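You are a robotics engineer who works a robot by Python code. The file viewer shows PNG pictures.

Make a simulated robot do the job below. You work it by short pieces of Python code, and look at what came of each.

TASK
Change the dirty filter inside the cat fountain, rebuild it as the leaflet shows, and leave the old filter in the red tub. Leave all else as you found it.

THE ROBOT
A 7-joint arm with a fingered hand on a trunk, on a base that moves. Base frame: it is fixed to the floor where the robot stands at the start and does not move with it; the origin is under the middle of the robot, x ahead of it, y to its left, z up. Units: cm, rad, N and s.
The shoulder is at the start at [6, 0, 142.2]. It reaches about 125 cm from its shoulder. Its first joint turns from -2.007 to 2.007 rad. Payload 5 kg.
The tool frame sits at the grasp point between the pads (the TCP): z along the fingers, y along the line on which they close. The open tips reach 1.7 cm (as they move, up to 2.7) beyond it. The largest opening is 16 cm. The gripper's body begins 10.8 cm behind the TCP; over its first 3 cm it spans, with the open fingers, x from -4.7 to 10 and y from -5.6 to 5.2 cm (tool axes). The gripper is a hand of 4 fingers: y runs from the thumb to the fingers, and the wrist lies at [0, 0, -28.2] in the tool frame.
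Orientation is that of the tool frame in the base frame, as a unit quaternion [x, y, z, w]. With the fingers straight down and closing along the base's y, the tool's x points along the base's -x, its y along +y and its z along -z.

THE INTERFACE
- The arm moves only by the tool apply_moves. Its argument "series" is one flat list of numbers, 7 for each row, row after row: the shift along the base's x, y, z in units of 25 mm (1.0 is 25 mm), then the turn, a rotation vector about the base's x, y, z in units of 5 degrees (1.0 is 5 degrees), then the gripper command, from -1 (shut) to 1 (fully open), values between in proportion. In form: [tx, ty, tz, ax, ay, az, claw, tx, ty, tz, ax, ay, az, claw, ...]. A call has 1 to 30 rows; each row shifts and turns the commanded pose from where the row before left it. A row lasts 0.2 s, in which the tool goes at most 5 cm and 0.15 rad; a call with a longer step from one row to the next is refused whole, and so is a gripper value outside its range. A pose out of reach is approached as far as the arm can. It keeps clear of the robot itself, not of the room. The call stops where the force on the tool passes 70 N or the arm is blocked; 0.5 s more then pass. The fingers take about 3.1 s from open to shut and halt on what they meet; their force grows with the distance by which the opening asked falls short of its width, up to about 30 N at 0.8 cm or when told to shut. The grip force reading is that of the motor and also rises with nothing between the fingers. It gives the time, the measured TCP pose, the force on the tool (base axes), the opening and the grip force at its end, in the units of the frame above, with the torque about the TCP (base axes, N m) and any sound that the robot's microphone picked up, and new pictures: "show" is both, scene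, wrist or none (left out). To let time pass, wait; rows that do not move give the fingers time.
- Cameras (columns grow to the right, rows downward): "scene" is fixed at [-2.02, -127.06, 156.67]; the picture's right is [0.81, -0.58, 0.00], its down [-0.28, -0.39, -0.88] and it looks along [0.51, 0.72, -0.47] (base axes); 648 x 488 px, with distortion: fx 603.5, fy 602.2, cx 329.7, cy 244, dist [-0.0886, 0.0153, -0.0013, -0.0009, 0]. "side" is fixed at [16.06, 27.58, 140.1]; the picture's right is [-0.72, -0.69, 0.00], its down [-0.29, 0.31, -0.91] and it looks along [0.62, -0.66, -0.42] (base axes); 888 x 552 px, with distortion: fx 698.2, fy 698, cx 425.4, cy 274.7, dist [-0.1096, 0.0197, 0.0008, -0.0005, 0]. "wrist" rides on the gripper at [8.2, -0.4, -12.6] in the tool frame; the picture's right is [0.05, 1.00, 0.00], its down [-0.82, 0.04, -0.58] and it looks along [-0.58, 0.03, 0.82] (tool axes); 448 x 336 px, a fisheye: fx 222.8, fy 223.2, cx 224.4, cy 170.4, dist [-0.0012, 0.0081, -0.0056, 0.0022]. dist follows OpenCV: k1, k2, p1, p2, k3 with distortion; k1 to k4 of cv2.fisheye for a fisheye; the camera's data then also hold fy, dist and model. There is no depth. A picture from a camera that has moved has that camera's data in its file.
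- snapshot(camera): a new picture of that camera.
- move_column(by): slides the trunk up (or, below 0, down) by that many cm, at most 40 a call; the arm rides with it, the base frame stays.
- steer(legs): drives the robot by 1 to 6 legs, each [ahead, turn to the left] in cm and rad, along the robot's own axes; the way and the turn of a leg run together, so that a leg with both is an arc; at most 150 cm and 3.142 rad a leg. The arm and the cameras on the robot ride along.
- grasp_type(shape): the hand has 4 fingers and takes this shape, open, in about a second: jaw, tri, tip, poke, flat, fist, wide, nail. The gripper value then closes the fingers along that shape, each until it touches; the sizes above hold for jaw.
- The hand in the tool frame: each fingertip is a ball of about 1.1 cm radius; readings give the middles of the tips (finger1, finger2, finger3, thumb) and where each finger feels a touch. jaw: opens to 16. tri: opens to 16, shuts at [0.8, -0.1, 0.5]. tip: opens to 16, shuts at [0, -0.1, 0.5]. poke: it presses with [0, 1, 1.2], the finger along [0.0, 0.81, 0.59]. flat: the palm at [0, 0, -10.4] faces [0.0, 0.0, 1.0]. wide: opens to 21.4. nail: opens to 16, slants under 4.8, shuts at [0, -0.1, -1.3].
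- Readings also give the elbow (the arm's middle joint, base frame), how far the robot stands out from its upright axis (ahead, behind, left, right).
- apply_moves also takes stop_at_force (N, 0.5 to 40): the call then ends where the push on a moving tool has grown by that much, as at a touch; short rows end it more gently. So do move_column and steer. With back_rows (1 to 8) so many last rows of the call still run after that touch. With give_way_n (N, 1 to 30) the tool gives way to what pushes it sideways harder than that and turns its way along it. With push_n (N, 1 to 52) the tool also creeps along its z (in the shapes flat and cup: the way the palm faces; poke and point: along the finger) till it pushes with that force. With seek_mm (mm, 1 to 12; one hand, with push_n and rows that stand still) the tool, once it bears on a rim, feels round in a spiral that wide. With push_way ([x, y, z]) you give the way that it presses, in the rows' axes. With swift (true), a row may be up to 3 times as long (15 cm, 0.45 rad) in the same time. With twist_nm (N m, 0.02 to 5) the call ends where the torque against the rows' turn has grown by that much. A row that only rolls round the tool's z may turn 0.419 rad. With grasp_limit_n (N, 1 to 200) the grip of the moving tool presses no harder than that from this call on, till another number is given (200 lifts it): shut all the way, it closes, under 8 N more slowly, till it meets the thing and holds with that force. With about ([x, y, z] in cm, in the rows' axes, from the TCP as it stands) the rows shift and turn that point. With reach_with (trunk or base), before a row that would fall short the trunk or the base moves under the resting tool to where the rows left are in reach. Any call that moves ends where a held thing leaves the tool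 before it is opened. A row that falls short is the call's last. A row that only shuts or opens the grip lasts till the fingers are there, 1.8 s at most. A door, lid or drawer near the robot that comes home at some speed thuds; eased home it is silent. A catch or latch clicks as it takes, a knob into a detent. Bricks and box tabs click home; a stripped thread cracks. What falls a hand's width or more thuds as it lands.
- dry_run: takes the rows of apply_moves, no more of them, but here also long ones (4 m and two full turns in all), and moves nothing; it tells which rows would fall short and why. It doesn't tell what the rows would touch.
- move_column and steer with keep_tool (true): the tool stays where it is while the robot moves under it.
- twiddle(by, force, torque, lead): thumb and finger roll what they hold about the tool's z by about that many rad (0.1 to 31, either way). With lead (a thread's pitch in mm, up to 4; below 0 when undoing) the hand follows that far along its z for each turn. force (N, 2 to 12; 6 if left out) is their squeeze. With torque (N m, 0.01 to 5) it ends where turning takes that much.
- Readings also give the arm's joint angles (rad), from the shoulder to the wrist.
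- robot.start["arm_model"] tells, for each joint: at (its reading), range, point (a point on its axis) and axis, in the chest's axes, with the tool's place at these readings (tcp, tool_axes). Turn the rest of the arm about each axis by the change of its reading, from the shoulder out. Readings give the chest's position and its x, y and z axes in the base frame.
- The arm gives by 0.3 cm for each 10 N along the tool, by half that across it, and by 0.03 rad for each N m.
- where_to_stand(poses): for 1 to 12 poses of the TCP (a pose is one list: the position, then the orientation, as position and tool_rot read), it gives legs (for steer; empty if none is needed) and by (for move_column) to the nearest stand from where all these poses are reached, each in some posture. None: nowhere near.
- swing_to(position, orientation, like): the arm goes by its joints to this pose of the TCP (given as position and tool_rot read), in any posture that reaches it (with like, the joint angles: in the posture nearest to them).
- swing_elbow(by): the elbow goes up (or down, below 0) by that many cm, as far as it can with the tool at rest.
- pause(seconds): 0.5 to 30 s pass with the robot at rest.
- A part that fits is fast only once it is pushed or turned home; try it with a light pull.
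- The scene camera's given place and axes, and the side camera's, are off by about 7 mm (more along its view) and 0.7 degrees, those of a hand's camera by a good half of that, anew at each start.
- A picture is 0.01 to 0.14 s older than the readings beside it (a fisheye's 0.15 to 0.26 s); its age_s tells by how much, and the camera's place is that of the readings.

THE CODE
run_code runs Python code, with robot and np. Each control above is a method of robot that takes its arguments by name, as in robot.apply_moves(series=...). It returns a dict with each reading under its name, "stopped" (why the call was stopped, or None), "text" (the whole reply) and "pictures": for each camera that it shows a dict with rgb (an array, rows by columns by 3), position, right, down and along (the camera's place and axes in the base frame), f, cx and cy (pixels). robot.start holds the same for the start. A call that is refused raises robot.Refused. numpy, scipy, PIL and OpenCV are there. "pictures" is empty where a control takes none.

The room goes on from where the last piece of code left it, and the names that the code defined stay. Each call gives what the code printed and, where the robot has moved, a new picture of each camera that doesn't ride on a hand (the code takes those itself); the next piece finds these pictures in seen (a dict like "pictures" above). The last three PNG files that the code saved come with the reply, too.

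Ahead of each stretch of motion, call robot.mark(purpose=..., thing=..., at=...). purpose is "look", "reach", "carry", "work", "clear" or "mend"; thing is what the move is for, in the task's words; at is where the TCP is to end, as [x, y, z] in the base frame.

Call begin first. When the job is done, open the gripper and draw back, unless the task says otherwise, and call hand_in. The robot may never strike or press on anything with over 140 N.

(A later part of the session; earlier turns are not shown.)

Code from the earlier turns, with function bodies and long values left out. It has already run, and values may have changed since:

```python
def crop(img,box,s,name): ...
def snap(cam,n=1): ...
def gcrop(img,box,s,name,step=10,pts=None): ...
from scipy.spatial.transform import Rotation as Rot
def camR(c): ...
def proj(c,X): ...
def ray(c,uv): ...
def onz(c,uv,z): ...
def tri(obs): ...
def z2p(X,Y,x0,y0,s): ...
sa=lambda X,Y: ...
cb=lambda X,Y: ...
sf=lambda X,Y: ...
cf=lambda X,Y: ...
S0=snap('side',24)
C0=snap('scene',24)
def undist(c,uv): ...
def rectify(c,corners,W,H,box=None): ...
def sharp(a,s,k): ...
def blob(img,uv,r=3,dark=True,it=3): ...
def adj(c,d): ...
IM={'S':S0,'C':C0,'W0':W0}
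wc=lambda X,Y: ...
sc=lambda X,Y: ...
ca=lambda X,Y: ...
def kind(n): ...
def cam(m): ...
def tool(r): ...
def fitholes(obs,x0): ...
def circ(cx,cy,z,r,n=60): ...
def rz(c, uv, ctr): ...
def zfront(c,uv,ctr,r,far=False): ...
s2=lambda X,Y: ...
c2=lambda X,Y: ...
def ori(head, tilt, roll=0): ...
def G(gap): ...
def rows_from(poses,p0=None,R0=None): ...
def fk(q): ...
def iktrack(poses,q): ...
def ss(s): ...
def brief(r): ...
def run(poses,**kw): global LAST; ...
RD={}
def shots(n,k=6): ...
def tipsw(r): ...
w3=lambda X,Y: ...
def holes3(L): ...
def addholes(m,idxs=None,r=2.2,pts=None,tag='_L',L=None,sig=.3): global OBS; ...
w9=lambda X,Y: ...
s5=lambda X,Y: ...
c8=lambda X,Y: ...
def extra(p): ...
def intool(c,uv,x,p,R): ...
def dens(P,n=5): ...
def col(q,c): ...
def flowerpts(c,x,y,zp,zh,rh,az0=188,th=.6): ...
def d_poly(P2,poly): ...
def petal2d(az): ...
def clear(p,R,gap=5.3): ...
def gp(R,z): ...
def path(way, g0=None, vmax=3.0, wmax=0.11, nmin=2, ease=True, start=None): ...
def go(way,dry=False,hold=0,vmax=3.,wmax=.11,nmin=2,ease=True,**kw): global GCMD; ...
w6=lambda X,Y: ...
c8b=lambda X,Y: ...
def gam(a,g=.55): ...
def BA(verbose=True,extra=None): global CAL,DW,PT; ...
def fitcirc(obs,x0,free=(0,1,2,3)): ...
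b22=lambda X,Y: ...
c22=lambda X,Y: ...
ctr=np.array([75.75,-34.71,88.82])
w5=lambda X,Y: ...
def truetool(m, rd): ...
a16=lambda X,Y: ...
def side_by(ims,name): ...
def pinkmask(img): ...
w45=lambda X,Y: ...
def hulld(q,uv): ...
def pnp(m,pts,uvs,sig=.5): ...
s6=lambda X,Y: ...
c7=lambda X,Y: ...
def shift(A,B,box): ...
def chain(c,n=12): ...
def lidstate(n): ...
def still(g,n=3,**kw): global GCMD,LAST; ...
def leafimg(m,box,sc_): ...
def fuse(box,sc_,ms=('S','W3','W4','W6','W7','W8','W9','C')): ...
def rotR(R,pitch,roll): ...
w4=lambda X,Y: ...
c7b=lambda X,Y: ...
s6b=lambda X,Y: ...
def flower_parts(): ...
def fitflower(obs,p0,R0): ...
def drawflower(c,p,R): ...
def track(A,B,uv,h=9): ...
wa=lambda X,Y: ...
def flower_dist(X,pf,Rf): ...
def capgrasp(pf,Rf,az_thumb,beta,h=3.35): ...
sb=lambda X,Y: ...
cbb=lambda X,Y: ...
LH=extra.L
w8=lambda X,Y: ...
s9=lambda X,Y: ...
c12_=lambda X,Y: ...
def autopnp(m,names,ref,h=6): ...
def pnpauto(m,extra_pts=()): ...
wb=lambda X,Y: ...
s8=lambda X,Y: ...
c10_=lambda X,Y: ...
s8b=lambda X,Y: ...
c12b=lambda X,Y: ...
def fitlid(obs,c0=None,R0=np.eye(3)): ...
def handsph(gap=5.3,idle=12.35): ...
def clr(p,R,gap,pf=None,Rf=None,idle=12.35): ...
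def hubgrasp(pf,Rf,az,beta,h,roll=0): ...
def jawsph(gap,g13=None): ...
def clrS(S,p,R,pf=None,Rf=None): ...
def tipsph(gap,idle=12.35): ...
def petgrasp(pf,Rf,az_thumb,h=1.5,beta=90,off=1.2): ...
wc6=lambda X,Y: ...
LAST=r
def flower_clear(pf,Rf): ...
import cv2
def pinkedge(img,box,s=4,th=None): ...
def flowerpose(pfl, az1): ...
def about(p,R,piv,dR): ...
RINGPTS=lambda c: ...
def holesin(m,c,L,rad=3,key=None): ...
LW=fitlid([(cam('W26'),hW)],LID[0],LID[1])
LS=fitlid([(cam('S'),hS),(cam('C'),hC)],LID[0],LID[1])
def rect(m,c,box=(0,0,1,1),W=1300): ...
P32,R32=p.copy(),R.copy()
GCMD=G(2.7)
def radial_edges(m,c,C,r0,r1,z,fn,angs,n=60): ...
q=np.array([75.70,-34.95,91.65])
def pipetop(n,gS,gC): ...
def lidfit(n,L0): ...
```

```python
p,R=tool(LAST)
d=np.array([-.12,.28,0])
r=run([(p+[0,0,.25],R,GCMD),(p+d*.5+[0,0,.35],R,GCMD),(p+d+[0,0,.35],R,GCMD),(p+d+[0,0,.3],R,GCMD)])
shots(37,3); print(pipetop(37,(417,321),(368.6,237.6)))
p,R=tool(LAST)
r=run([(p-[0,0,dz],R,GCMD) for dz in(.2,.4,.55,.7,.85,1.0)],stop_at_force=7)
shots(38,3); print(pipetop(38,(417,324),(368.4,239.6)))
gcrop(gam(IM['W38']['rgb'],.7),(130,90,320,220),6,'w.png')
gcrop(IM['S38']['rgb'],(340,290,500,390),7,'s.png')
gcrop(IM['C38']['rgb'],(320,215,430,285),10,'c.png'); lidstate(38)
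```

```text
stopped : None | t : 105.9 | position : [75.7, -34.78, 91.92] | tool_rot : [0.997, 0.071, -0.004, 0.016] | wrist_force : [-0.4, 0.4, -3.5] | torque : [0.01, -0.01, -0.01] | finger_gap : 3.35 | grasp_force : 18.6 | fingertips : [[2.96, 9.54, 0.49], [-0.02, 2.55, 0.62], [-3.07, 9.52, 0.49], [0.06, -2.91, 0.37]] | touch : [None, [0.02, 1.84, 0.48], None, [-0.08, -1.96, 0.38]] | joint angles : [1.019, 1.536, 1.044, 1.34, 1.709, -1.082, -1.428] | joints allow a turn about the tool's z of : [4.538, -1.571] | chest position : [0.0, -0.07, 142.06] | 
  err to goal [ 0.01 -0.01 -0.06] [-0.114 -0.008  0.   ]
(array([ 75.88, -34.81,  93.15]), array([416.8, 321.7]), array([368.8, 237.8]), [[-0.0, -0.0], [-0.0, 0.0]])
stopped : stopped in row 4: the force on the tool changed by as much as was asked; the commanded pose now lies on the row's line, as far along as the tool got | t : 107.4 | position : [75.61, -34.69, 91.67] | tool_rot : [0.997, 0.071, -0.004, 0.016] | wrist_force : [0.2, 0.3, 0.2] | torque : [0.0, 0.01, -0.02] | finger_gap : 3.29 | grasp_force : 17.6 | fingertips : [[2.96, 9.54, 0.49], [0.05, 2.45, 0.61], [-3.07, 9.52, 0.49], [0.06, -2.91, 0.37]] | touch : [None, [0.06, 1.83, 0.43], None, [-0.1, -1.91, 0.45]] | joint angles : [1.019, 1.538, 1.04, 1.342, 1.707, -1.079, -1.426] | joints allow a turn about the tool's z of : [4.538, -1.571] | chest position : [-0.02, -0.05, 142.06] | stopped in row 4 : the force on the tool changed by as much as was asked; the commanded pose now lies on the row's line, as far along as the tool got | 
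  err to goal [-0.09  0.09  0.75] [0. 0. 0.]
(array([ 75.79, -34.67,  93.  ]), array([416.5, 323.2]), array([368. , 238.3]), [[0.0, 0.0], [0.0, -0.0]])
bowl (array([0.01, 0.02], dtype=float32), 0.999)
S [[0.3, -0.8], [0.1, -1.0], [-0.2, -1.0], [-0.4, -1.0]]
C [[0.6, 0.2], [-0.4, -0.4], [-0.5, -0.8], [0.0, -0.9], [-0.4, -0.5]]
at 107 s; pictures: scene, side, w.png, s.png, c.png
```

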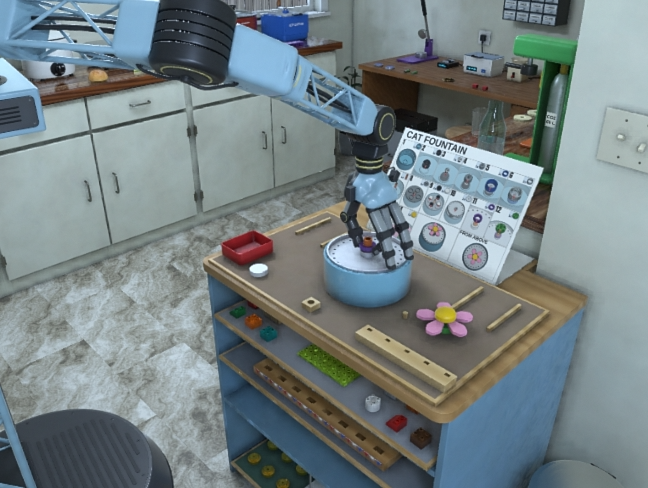

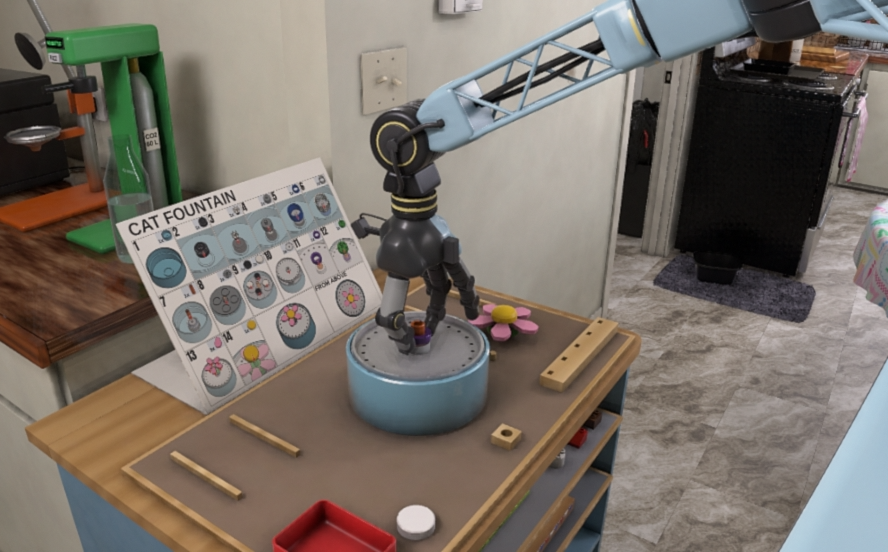

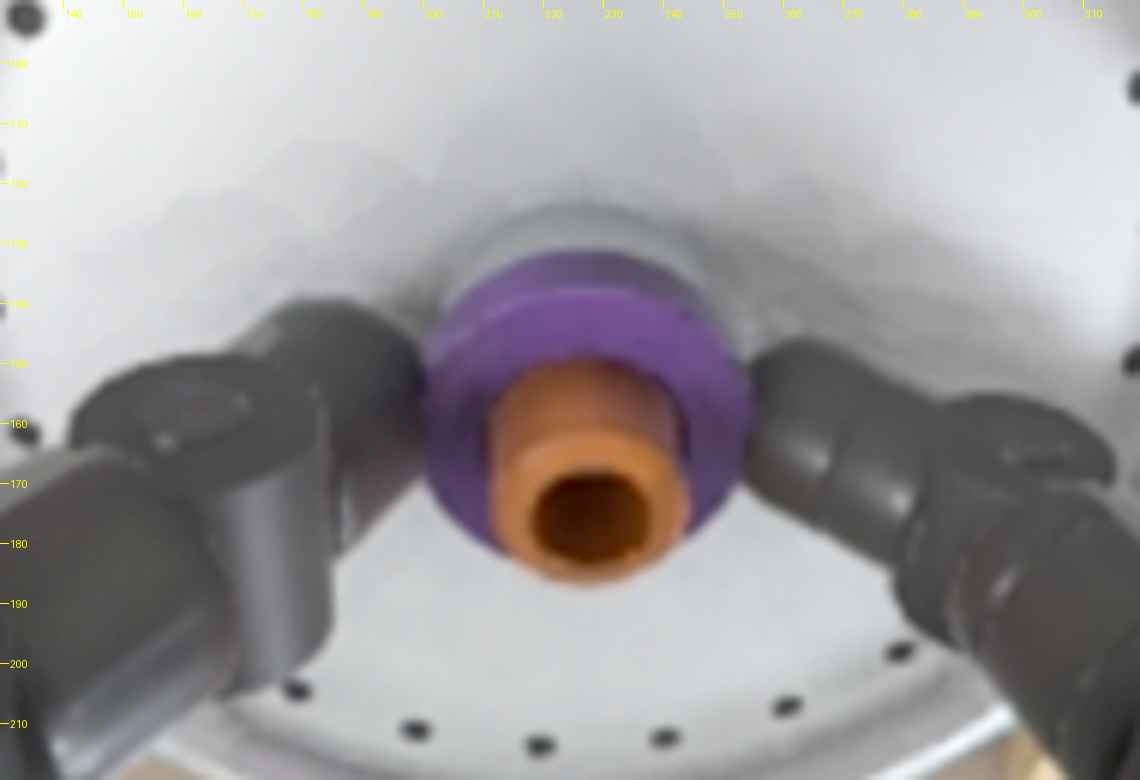

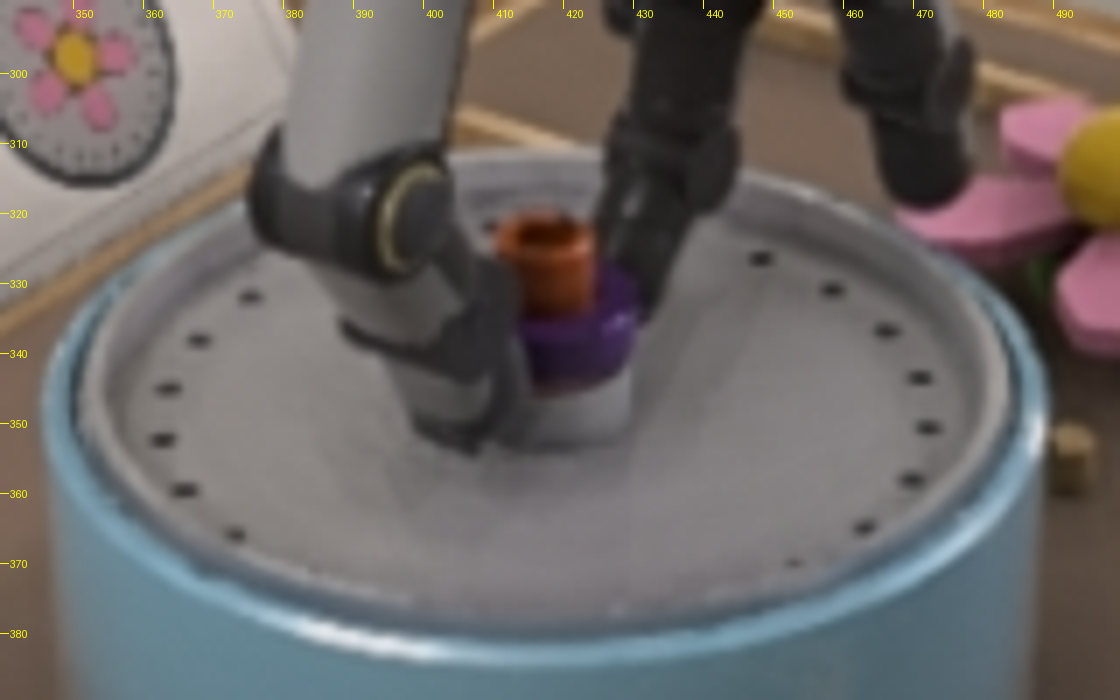

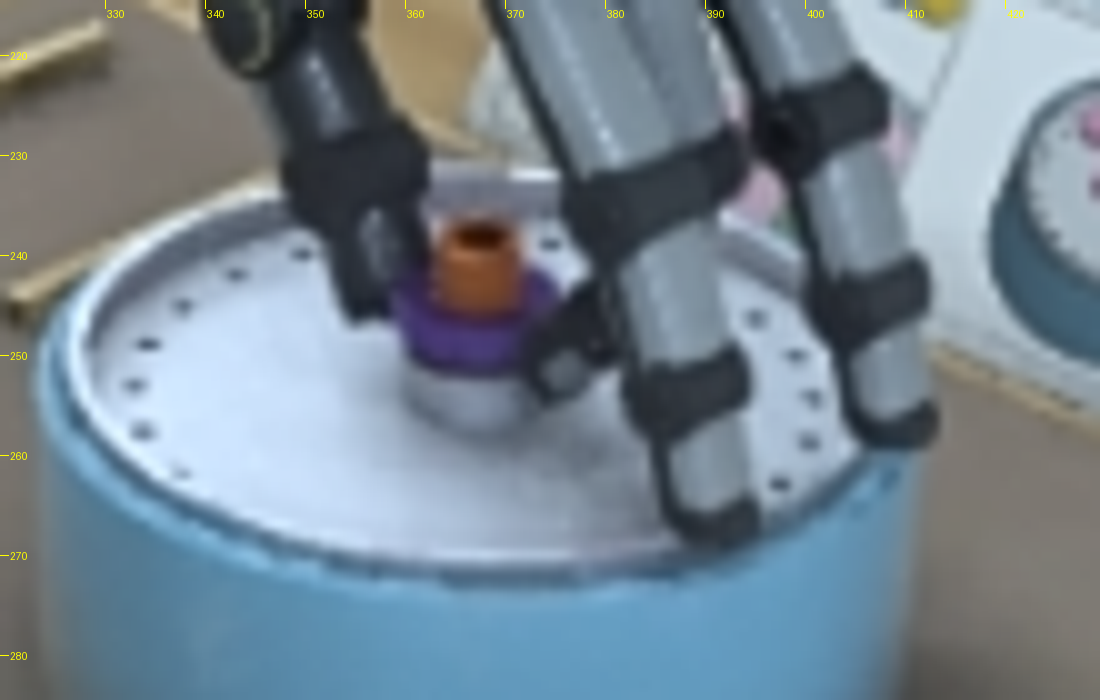

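```python
def borefit(m):
    I=IM[m]['rgb'].astype(float); c=cam(m); s=8
    x0,y0,x1,y1=205,150,255,200
    a=cv2.resize(I[y0:y1,x0:x1],None,fx=s,fy=s,interpolation=cv2.INTER_CUBIC)
    r,g,b=a[...,0],a[...,1],a[...,2]
    dark=((r<95)&(r>b+8)&(g<45)).astype(np.uint8)
    n,l,st,ce=cv2.connectedComponentsWithStats(cv2.morphologyEx(dark,cv2.MORPH_OPEN,np.ones((15,15),np.uint8))); k=1+st[1:,4].argmax()
    u=z2p(ce[k][0]+.5,ce[k][1]+.5,x0,y0,s)
    x0,y0,x1,y1=190,120,262,195
    a=cv2.resize(I[y0:y1,x0:x1],None,fx=s,fy=s,interpolation=cv2.INTER_CUBIC); r,g,b=a[...,0],a[...,1],a[...,2]
    pur=((b-g)>14); row=pur[(152-y0)*s:(162-y0)*s]; xs=np.where(row.mean(0)>.5)[0]
    return u.round(2),round(x0+(xs.min()+xs.max()+1)/2/s-.5,2),round(y0+np.where(pur.sum(1)>40)[0].min()/s-.5,2)
for n in(27,28,29,32,33,34,35,36,37,38):
    m='W%d'%n; L=LW[:2]
    if n in(33,34,35): L=(np.array([75.6,-34.6,89.2+.2*(n-33)]),Rot.from_rotvec([-.03*(n-32),0,-.02]).as_matrix())
    for it in range(2):
        h=holesin(m,cam(m),L,6); L=fitlid([(cam(m),h)],L[0],L[1])
    print(m,L[0].round(2),np.degrees(Rot.from_matrix(L[1]).as_rotvec()).round(1),len(h),round(L[2],1),borefit(m),RD[n]['position'])
```

```text
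W27 [ 75.69 -34.99  89.01] [-0.1 -0.2 -2. ] 15 0.4 (array([228.02, 178.86]), np.float64(226.88), np.float64(133.88)) [75.73, -34.99, 91.2]
W28 [ 75.77 -35.07  89.55] [ 0.4  0.  -2.1] 16 0.7 (array([227.78, 178.05]), np.float64(227.06), np.float64(133.12)) [75.72, -34.97, 91.83]
W29 [ 75.87 -35.14  89.1 ] [-0.  0. -2.] 14 0.5 (array([226.34, 159.95]), np.float64(227.31), np.float64(134.5)) [75.88, -34.97, 90.87]
W32 [ 75.82 -34.88  89.08] [ 0.1 -0.  -2. ] 16 0.6 (array([228.99, 175.12]), np.float64(228.25), np.float64(130.25)) [75.68, -35.03, 91.55]
W33 [ 75.75 -34.77  89.33] [-1.5 -0.3 -1.2] 18 0.9 (array([229.93, 175.35]), np.float64(228.38), np.float64(130.38)) [75.56, -34.46, 91.69]
W34 [ 75.68 -34.73  89.47] [-3.  -0.6 -1.2] 16 0.7 (array([231.65, 175.46]), np.float64(229.12), np.float64(130.75)) [75.47, -34.21, 91.92]
W35 [ 75.77 -34.69  89.95] [-5.1 -0.8 -0.9] 17 0.7 (array([231.23, 175.32]), np.float64(229.31), np.float64(130.25)) [75.49, -34.21, 92.38]
W36 [ 75.77 -35.07  89.21] [ 0.8  0.6 -0.5] 15 0.3 (array([229.41, 175.84]), np.float64(227.94), np.float64(130.88)) [75.81, -35.05, 91.68]
W37 [ 75.78 -34.84  89.18] [ 0.5  0.2 -0.7] 17 1.3 (array([228.7 , 175.52]), np.float64(228.25), np.float64(130.62)) [75.7, -34.78, 91.92]
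W38 [ 75.62 -34.81  89.14] [ 0.1  0.1 -0.5] 17 0.9 (array([228.01, 175.93]), np.float64(227.62), np.float64(130.75)) [75.61, -34.69, 91.67]
at 107 s; pictures: none, as the robot has not moved
```

```python
def peck(dx,dy,n,up=.4,over=(0,0),f=6,rot=None):
    p,R=tool(LAST); d=np.array([dx,dy,0]); o=np.array([over[0],over[1],0]); R2=R if rot is None else Rot.from_rotvec(np.radians(rot)).as_matrix()@R
    r=run([(p+[0,0,up],R,GCMD),(p+d+o+[0,0,up],R2,GCMD),(p+d+o+[0,0,up],R2,GCMD),(p+d+[0,0,up],R2,GCMD),(p+d+[0,0,up-.1],R2,GCMD)])
    IM['Wh%d'%n]=snap('wrist',3); RD['h%d'%n]=LAST
    p,R=tool(LAST)
    r=run([(p-[0,0,dz],R,GCMD) for dz in(.15,.3,.45,.6,.75,.9,1.05)],stop_at_force=f)
    shots(n,3); m='W%d'%n; L=LW[:2]
    for it in range(2):
        h=holesin(m,cam(m),L,6); L=fitlid([(cam(m),h)],L[0],L[1])
    print(m,L[0].round(2),np.degrees(Rot.from_matrix(L[1]).as_rotvec()).round(1),len(h),round(L[2],1),borefit(m))
    p,R=tool(LAST); g=p+[.15,0,1.35]; print(pipetop(n,proj(cam('S'),g)[0],proj(cam('C'),g)[0]))
peck(0.02,0.02,39,over=(0,.15),rot=(1.2,.17,0))
gcrop(IM['S39']['rgb'],(340,290,500,390),7,'s.png')
```

```text
stopped : None | t : 108.6 | position : [75.68, -34.85, 91.92] | tool_rot : [0.998, 0.066, -0.004, 0.006] | wrist_force : [0.2, -0.6, -3.6] | torque : [0.02, -0.01, -0.02] | finger_gap : 3.23 | grasp_force : 18.0 | fingertips : [[2.96, 9.54, 0.49], [-0.01, 2.64, 0.55], [-3.07, 9.52, 0.49], [0.06, -2.91, 0.37]] | touch : [None, [0.08, 1.78, 0.59], None, [-0.1, -1.94, 0.34]] | joint angles : [1.023, 1.541, 1.049, 1.33, 1.726, -1.086, -1.44] | joints allow a turn about the tool's z of : [4.887, -1.571] | chest position : [0.0, -0.07, 142.07] | 
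  err to goal [ 0.05 -0.18 -0.05] [-0.059 -0.092 -0.585]
stopped : stopped in row 5: the force on the tool changed by as much as was asked; the commanded pose now lies on the row's line, as far along as the tool got | t : 110.2 | position : [75.62, -34.76, 91.84] | tool_rot : [0.998, 0.066, -0.004, 0.006] | wrist_force : [-0.2, 0.4, 0.6] | torque : [-0.05, 0.0, -0.01] | finger_gap : 3.23 | grasp_force : 17.9 | fingertips : [[2.96, 9.54, 0.49], [0.01, 2.47, 0.64], [-3.07, 9.52, 0.49], [0.06, -2.91, 0.37]] | touch : [None, [0.13, 1.78, 0.63], None, [-0.1, -1.88, 0.4]] | joint angles : [1.021, 1.543, 1.047, 1.328, 1.726, -1.084, -1.44] | joints allow a turn about the tool's z of : [4.887, -1.571] | chest position : [-0.02, -0.05, 142.06] | stopped in row 5 : the force on the tool changed by as much as was asked; the commanded pose now lies on the row's line, as far along as the tool got | 
  err to goal [-0.06  0.09  0.97] [0. 0. 0.]
W39 [ 75.78 -34.82  89.33] [ 0.9  0.4 -0.9] 17 0.7 (array([225.1 , 156.44]), np.float64(227.75), np.float64(130.88))
(array([ 75.86, -34.65,  93.04]), array([415.9, 322.6]), array([368.2, 238.1]), [[0.1, 0.2], [0.1, -0.1]])
at 110 s; pictures: scene, side, s.png
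```

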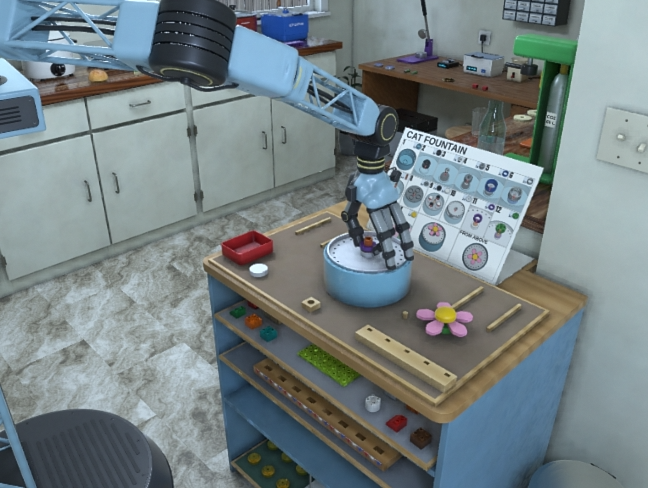

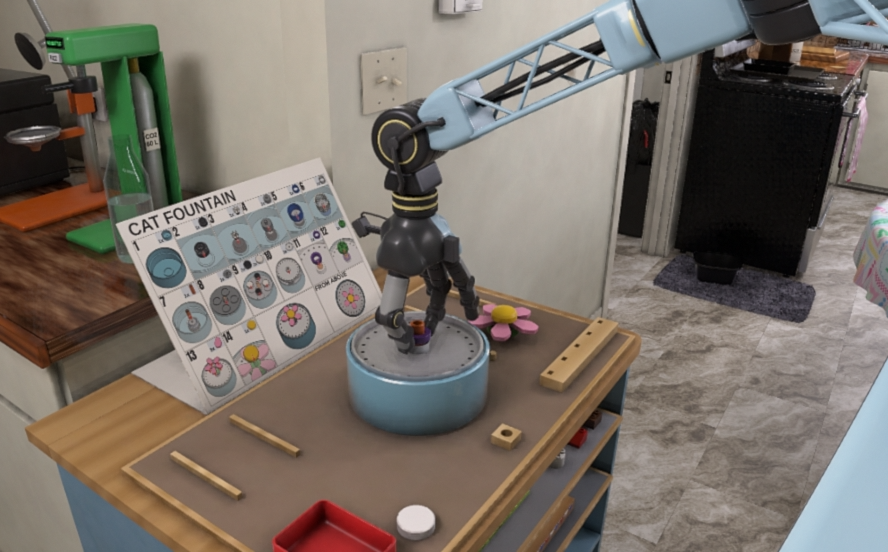

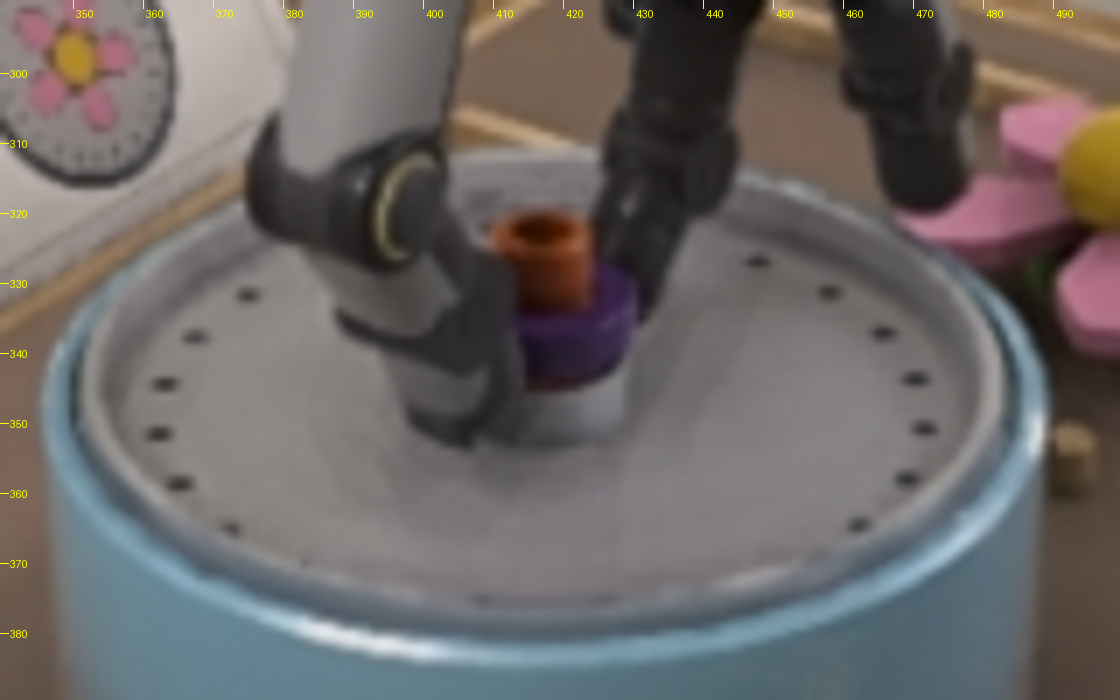

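```python
def borefit(m):
    I=IM[m]['rgb'].astype(float); s=8
    x0,y0,x1,y1=212,163,248,192
    a=cv2.resize(I[y0:y1,x0:x1],None,fx=s,fy=s,interpolation=cv2.INTER_CUBIC); r,g,b=a[...,0],a[...,1],a[...,2]
    dark=((r<95)&(r>b+8)&(g<45)).astype(np.uint8)
    n,l,st,ce=cv2.connectedComponentsWithStats(cv2.morphologyEx(dark,cv2.MORPH_OPEN,np.ones((21,21),np.uint8))); k=1+st[1:,4].argmax()
    u=z2p(ce[k][0]+.5,ce[k][1]+.5,x0,y0,s)
    x0,y0,x1,y1=190,120,262,195
    a=cv2.resize(I[y0:y1,x0:x1],None,fx=s,fy=s,interpolation=cv2.INTER_CUBIC); r,g,b=a[...,0],a[...,1],a[...,2]
    pur=((b-g)>14); row=pur[(140-y0)*s:(148-y0)*s]; xs=[np.where(q)[0] for q in row]; cx=np.mean([(q.min()+q.max()+1)/2 for q in xs if len(q)])/s+x0-.5
    ty=y0+np.where(pur.sum(1)>40)[0].min()/s-.5
    return np.round([u[0],u[1],cx,ty,u[0]-cx,u[1]-ty],2)
ks=['W27','W28','W29','W32','W36','W37','W38','Wh39','W39']
for m in ks: print(m,borefit(m))
side_by([gcrop(gam(IM[m]['rgb'],.7),(195,118,260,195),5,None,step=0) for m in('W32','W38','Wh39','W39')],'w.png')
```

```text
W27 [228.02 178.85 224.29 133.88   3.72  44.98]
W28 [227.78 178.05 224.92 133.12   2.85  44.92]
W29 [227.83 179.72 224.02 134.5    3.81  45.22]
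W32 [228.99 175.12 226.68 130.25   2.31  44.87]
W36 [229.4  175.84 226.54 130.88   2.86  44.97]
W37 [228.69 175.53 226.41 130.62   2.28  44.9 ]
W38 [228.01 175.93 225.77 130.75   2.24  45.18]
Wh39 [228.43 174.95 226.03 130.12   2.4   44.82]
W39 [228.32 175.75 225.58 130.88   2.75  44.87]
at 110 s; pictures: w.png
```

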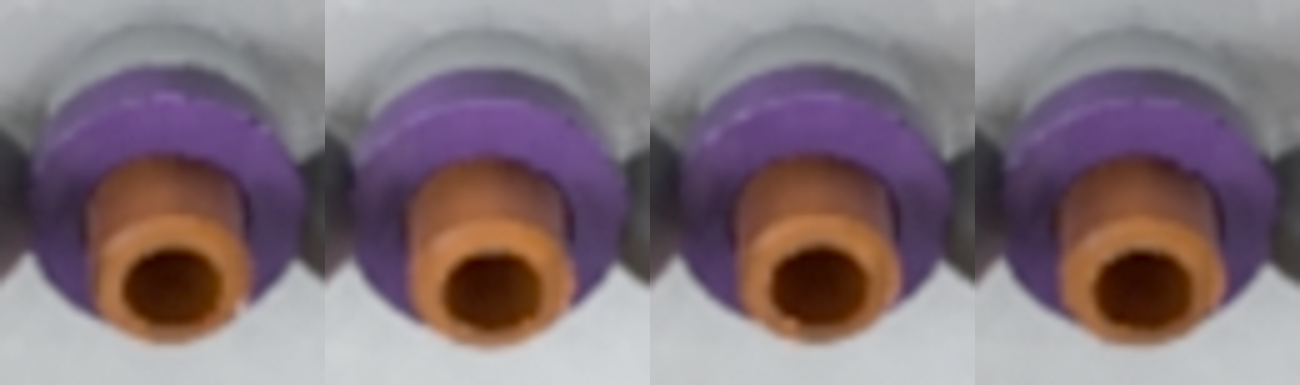

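```python
def peck(dx,dy,n,up=.4,f=6,rot=None,deep=1.05):
    p,R=tool(LAST); d=np.array([dx,dy,0]); R2=R if rot is None else Rot.from_rotvec(np.radians(rot)).as_matrix()@R
    r=run([(p+[0,0,up],R,GCMD),(p+d+[0,0,up],R2,GCMD),(p+d+[0,0,up],R2,GCMD)])
    IM['Wh%d'%n]=snap('wrist',3); RD['h%d'%n]=LAST
    p,R=tool(LAST)
    r=run([(p-[0,0,dz],R,GCMD) for dz in np.arange(.15,deep+.01,.15)],stop_at_force=f)
    shots(n,3); m='W%d'%n; L=LW[:2]
    for it in range(2):
        h=holesin(m,cam(m),L,6); L=fitlid([(cam(m),h)],L[0],L[1])
    print(m,L[0].round(2),np.degrees(Rot.from_matrix(L[1]).as_rotvec()).round(1),len(h),round(L[2],1),borefit('Wh%d'%n),borefit(m))
    p,R=tool(LAST); g=p+[.15,0,1.35]; print(pipetop(n,proj(cam('S'),g)[0],proj(cam('C'),g)[0]))
peck(-0.03,-0.04,40,up=.35,rot=(-.9,-.12,0),f=17,deep=1.65)
gcrop(IM['S40']['rgb'],(340,290,500,390),7,'s.png')
```

```text
stopped : None | t : 111.1 | position : [75.55, -34.75, 92.01] | tool_rot : [0.998, 0.066, -0.004, 0.014] | wrist_force : [0.3, 0.4, -2.8] | torque : [0.02, -0.03, 0.02] | finger_gap : 3.2 | grasp_force : 18.3 | fingertips : [[2.96, 9.54, 0.49], [0.01, 2.47, 0.64], [-3.07, 9.52, 0.49], [0.06, -2.91, 0.37]] | touch : [None, [0.17, 1.82, 0.54], None, [-0.08, -1.89, 0.43]] | joint angles : [1.019, 1.534, 1.044, 1.34, 1.717, -1.082, -1.424] | joints allow a turn about the tool's z of : [4.538, -1.571] | chest position : [-0.02, -0.09, 142.06] | 
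  err to goal [-0.04  0.05 -0.18] [-0.014  0.06   0.003]
stopped : stopped in row 10: the force on the tool changed by as much as was asked; the commanded pose now lies on the row's line, as far along as the tool got | t : 113.5 | position : [75.53, -34.87, 91.61] | tool_rot : [0.998, 0.066, -0.004, 0.014] | wrist_force : [-1.3, 0.5, 3.8] | torque : [-0.04, -0.01, 0.02] | finger_gap : 3.22 | grasp_force : 17.9 | fingertips : [[2.96, 9.54, 0.49], [0.01, 2.47, 0.64], [-3.07, 9.52, 0.49], [0.06, -2.91, 0.37]] | touch : [None, [0.1, 1.84, 0.62], None, [-0.12, -1.83, 0.4]] | joint angles : [1.018, 1.538, 1.038, 1.335, 1.716, -1.079, -1.426] | joints allow a turn about the tool's z of : [4.538, -1.571] | chest position : [0.0, 0.06, 142.09] | stopped in row 10 : the force on the tool changed by as much as was asked; the commanded pose now lies on the row's line, as far along as the tool got | 
  err to goal [-0.02 -0.12  1.25] [0. 0. 0.]
W40 [ 75.62 -34.9   89.31] [ 0.7  0.4 -0.6] 17 0.9 [228.6  174.96 226.04 130.12   2.56  44.84] [228.05 176.75 225.42 131.38   2.63  45.38]
(array([ 75.77, -34.72,  93.  ]), array([416.9, 323.1]), array([368.1, 238.4]), [[0.0, 0.1], [0.0, -0.0]])
at 114 s; pictures: scene, side, s.png
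```

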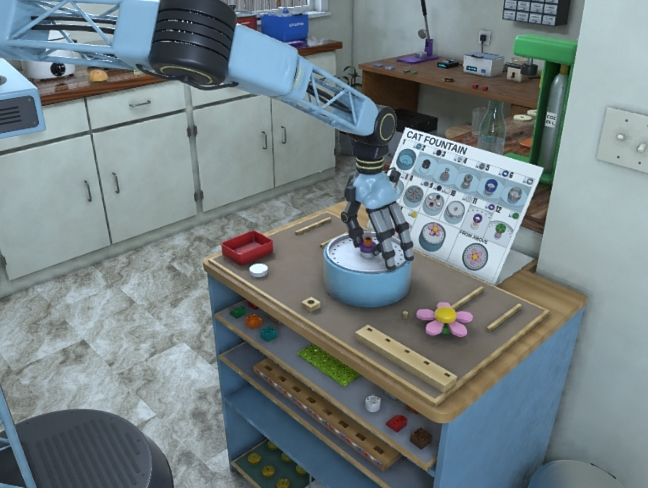

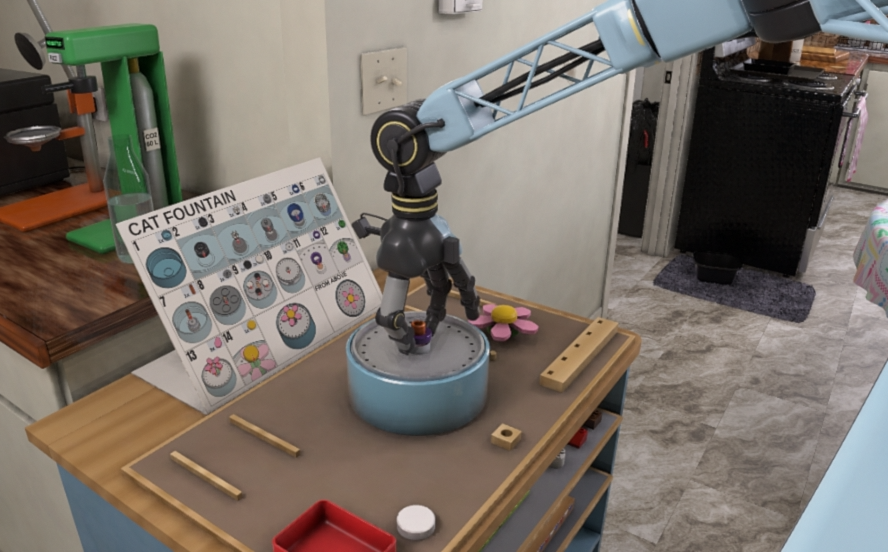

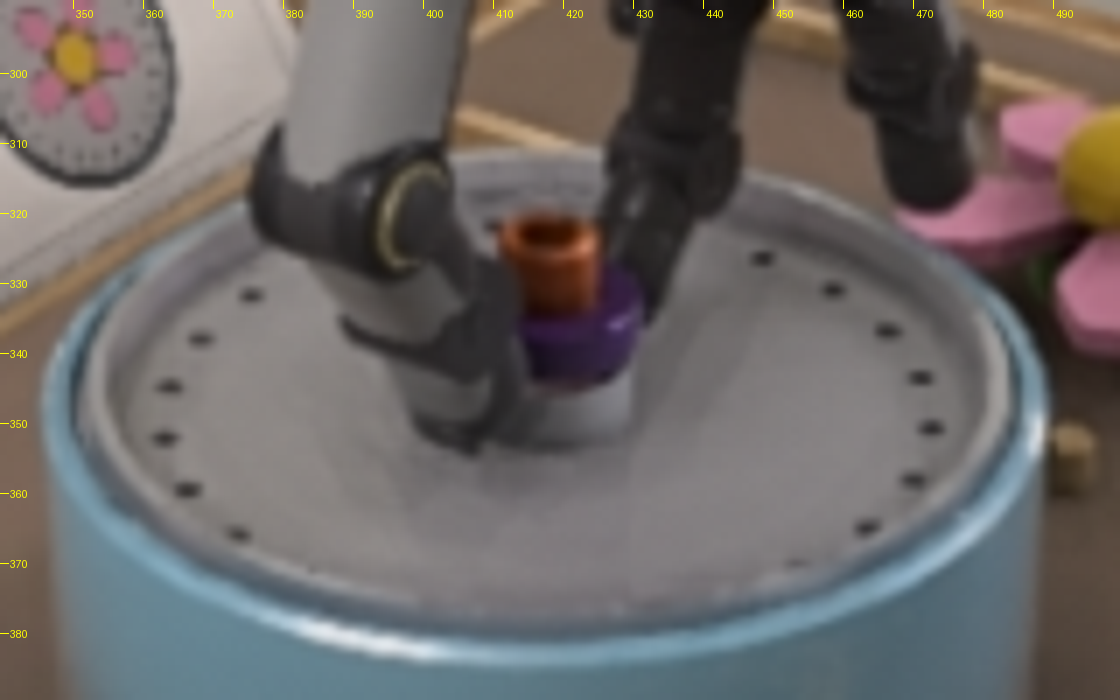

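```python
p,R=tool(LAST)
r=run([(p+[0,0,dz],R,GCMD) for dz in(.35,.7,.9,.9,.9)])
def hangstate(n):
    shots(n,4); m='W%d'%n; L=(LW[0]+[0,0,.5],LW[1])
    for it in range(2):
        h=holesin(m,cam(m),L,6); L=fitlid([(cam(m),h)],L[0],L[1])
    p,R=tool(LAST); g=p+[.2,0.05,1.35]; T=pipetop(n,proj(cam('S'),g)[0],proj(cam('C'),g)[0])
    print(m,L[0].round(2),np.degrees(Rot.from_matrix(L[1]).as_rotvec()).round(2),len(h),round(L[2],1),borefit(m),T)
    print('foot',T[0]-11.6*L[1][:,2],'lid by S/C',lidfit(n,(L[0]+[0,.1,-.2],L[1])))
hangstate(41)
print(28,lidfit(28,(np.array([75.8,-34.9,89.3]),LS[1])))
gcrop(IM['S41']['rgb'],(340,290,500,390),7,'s.png')
```

```text
stopped : None | t : 114.7 | position : [75.74, -34.81, 92.35] | tool_rot : [0.998, 0.066, -0.004, 0.014] | wrist_force : [-1.4, 0.3, -3.3] | mean force : [0.09, 0.31, -3.37] | torque : [0.0, 0.02, -0.01] | finger_gap : 3.21 | grasp_force : 17.6 | fingertips : [[2.96, 9.54, 0.49], [0.01, 2.47, 0.64], [-3.07, 9.52, 0.49], [0.06, -2.91, 0.37]] | touch : [None, [0.06, 1.74, 0.56], None, [-0.16, -1.89, 0.31]] | joint angles : [1.019, 1.529, 1.044, 1.344, 1.721, -1.084, -1.424] | joints allow a turn about the tool's z of : [4.887, -1.571] | chest position : [0.08, -0.03, 142.06] | 
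  err to goal [ 0.21  0.06 -0.16] [0. 0. 0.]
W41 [ 75.6  -34.81  89.88] [ 1.11  0.56 -0.44] 17 0.5 [228.33 175.48 225.84 130.62   2.49  44.85] (array([ 75.83, -34.74,  93.64]), array([416.7, 319.1]), array([368.5, 235.8]), [[-0.1, -0.2], [-0.1, 0.1]])
foot [ 75.717 -34.514  82.043] lid by S/C (array([ 75.67, -34.68,  89.63]), array([ 1.3,  0.7, -0.6]), 15, 6, np.float64(3.8))
28 (array([ 75.79, -34.94,  89.27]), array([ 0.4, -0.4, -2.3]), 14, 8, np.float64(2.8))
at 115 s; pictures: scene, side, s.png
```

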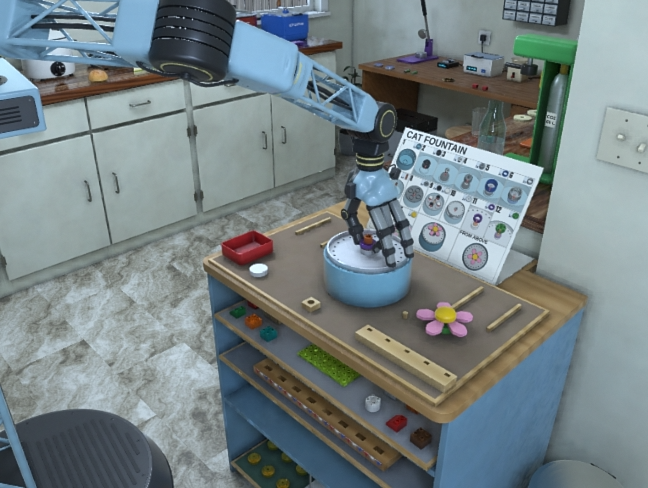

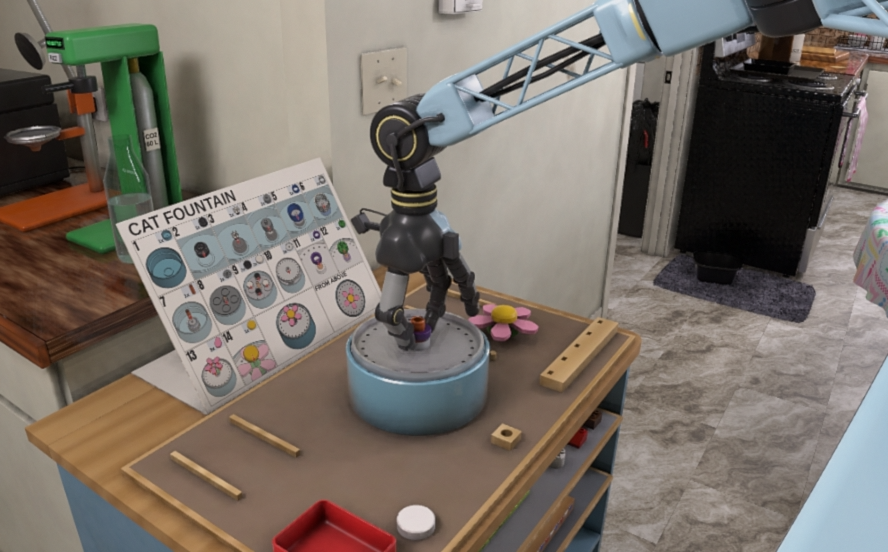

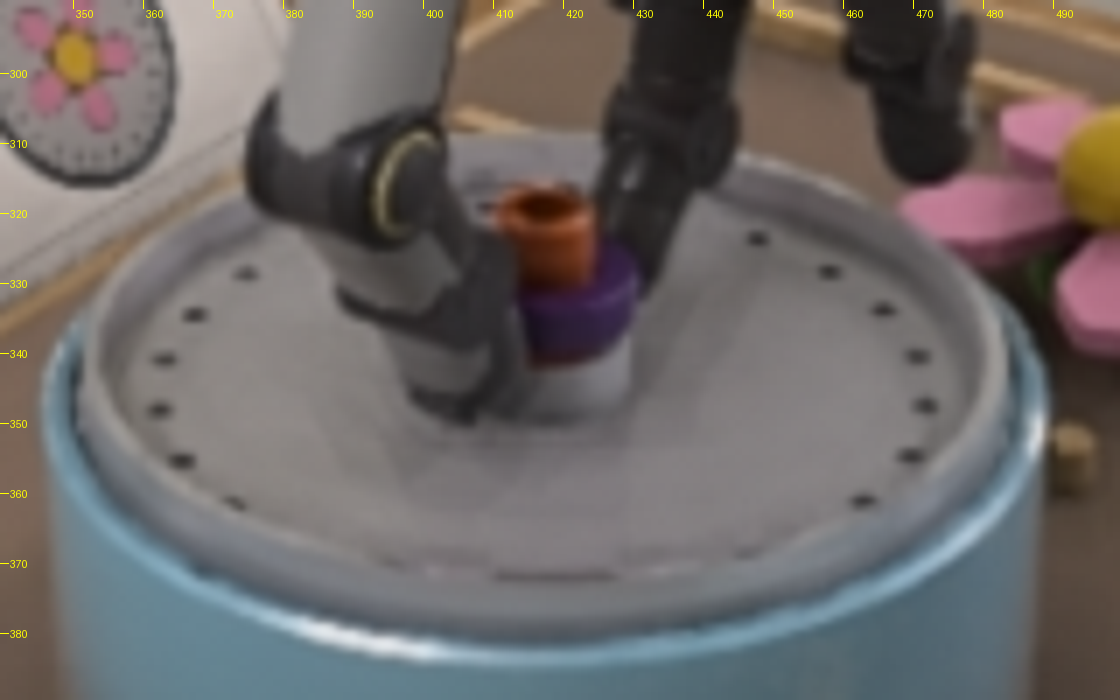

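```python
p,R=tool(LAST)
R2=Rot.from_rotvec(np.radians([-1.1,-.56,0])).as_matrix()@R; d=np.array([.05,-.1,-.15])
r=run([(p+d,R2,GCMD)]*3)
hangstate(42)
```

```text
stopped : None | t : 115.5 | position : [75.72, -34.94, 92.12] | tool_rot : [0.997, 0.07, 0.0, 0.024] | wrist_force : [-0.4, 0.0, -3.7] | mean force : [-0.01, 0.14, -3.21] | torque : [0.0, 0.01, -0.01] | finger_gap : 3.21 | grasp_force : 18.4 | fingertips : [[2.96, 9.54, 0.49], [0.01, 2.47, 0.64], [-3.07, 9.52, 0.49], [0.06, -2.91, 0.37]] | touch : [None, [0.07, 1.83, 0.63], None, [-0.16, -1.89, 0.33]] | joint angles : [1.019, 1.524, 1.033, 1.358, 1.696, -1.066, -1.407] | joints allow a turn about the tool's z of : [4.887, -1.571] | chest position : [0.09, -0.03, 142.05] | 
  err to goal [-0.07 -0.03 -0.08] [-0.015  0.038  0.476]
W42 [ 75.68 -35.03  89.61] [-0.01  0.84 -0.04] 17 0.8 [228.35 175.07 225.93 130.62   2.41  44.44] (array([ 75.91, -34.82,  93.46]), array([416.6, 319.7]), array([369. , 236.6]), [[0.0, 0.0], [0.0, -0.0]])
foot [ 75.74  -34.822  81.861] lid by S/C (array([ 75.71, -34.89,  89.44]), array([-0.2,  0.3, -0.2]), 13, 8, np.float64(4.0))
at 116 s; pictures: scene, side
```

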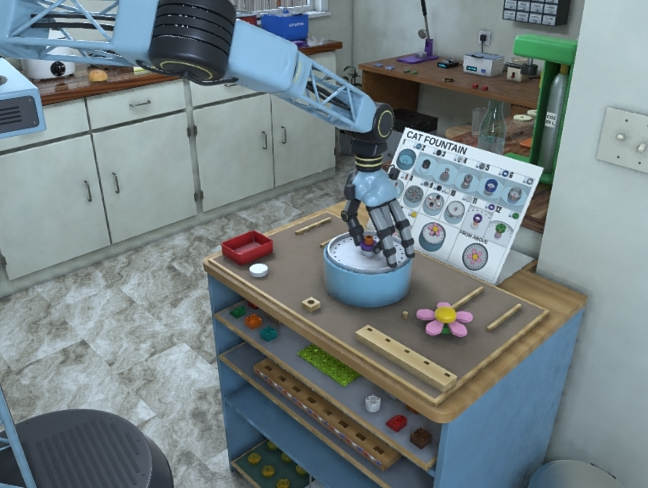

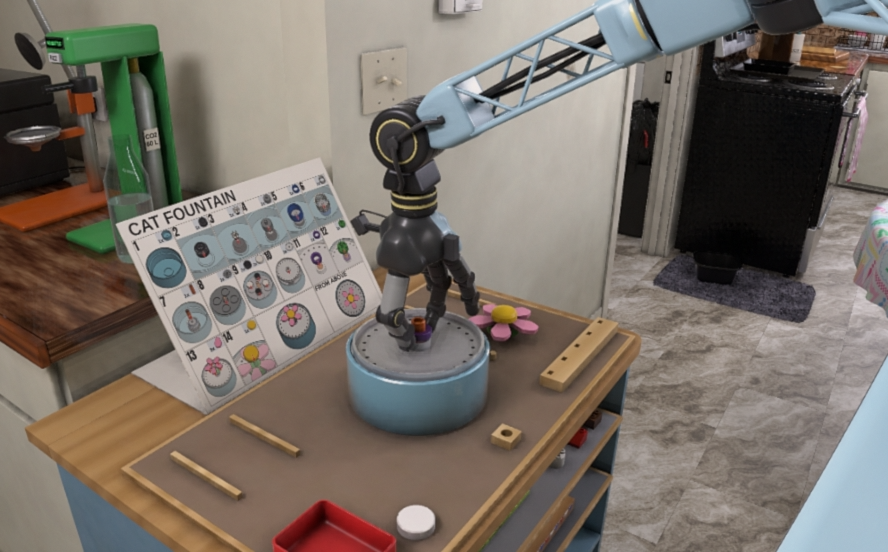

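```python
p,R=tool(LAST)
r=run([(p+[.07,0,-dz],R,GCMD) for dz in(.15,.3,.45,.6,.75,.9,1.05,1.2,1.35)],stop_at_force=8)
shots(43,3); p,R=tool(LAST); g=p+[.2,0.05,1.35]; print(pipetop(43,proj(cam('S'),g)[0],proj(cam('C'),g)[0]),borefit('W43'))
gcrop(IM['S43']['rgb'],(340,290,500,390),7,'s.png')
```

```text
stopped : None | t : 117.7 | position : [75.84, -34.86, 91.12] | tool_rot : [0.997, 0.069, 0.002, 0.022] | wrist_force : [0.4, -0.8, 5.2] | torque : [0.04, 0.04, -0.02] | finger_gap : 3.21 | grasp_force : 18.2 | fingertips : [[2.96, 9.54, 0.49], [0.01, 2.47, 0.64], [-3.07, 9.52, 0.49], [0.06, -2.91, 0.37]] | touch : [None, [0.05, 1.85, 0.66], None, [-0.14, -1.91, 0.38]] | joint angles : [1.012, 1.538, 1.026, 1.342, 1.693, -1.058, -1.412] | joints allow a turn about the tool's z of : [4.887, -1.571] | chest position : [0.03, 0.0, 142.07] | 
  err to goal [0.05 0.08 0.35] [ 0.245 -0.215 -0.109]
(array([ 75.94, -34.73,  92.56]), array([416. , 325.3]), array([368.6, 239.9]), [[0.0, 0.1], [0.0, -0.1]]) [228.65 176.   225.7  131.62   2.95  44.37]
at 118 s; pictures: scene, side, s.png
```

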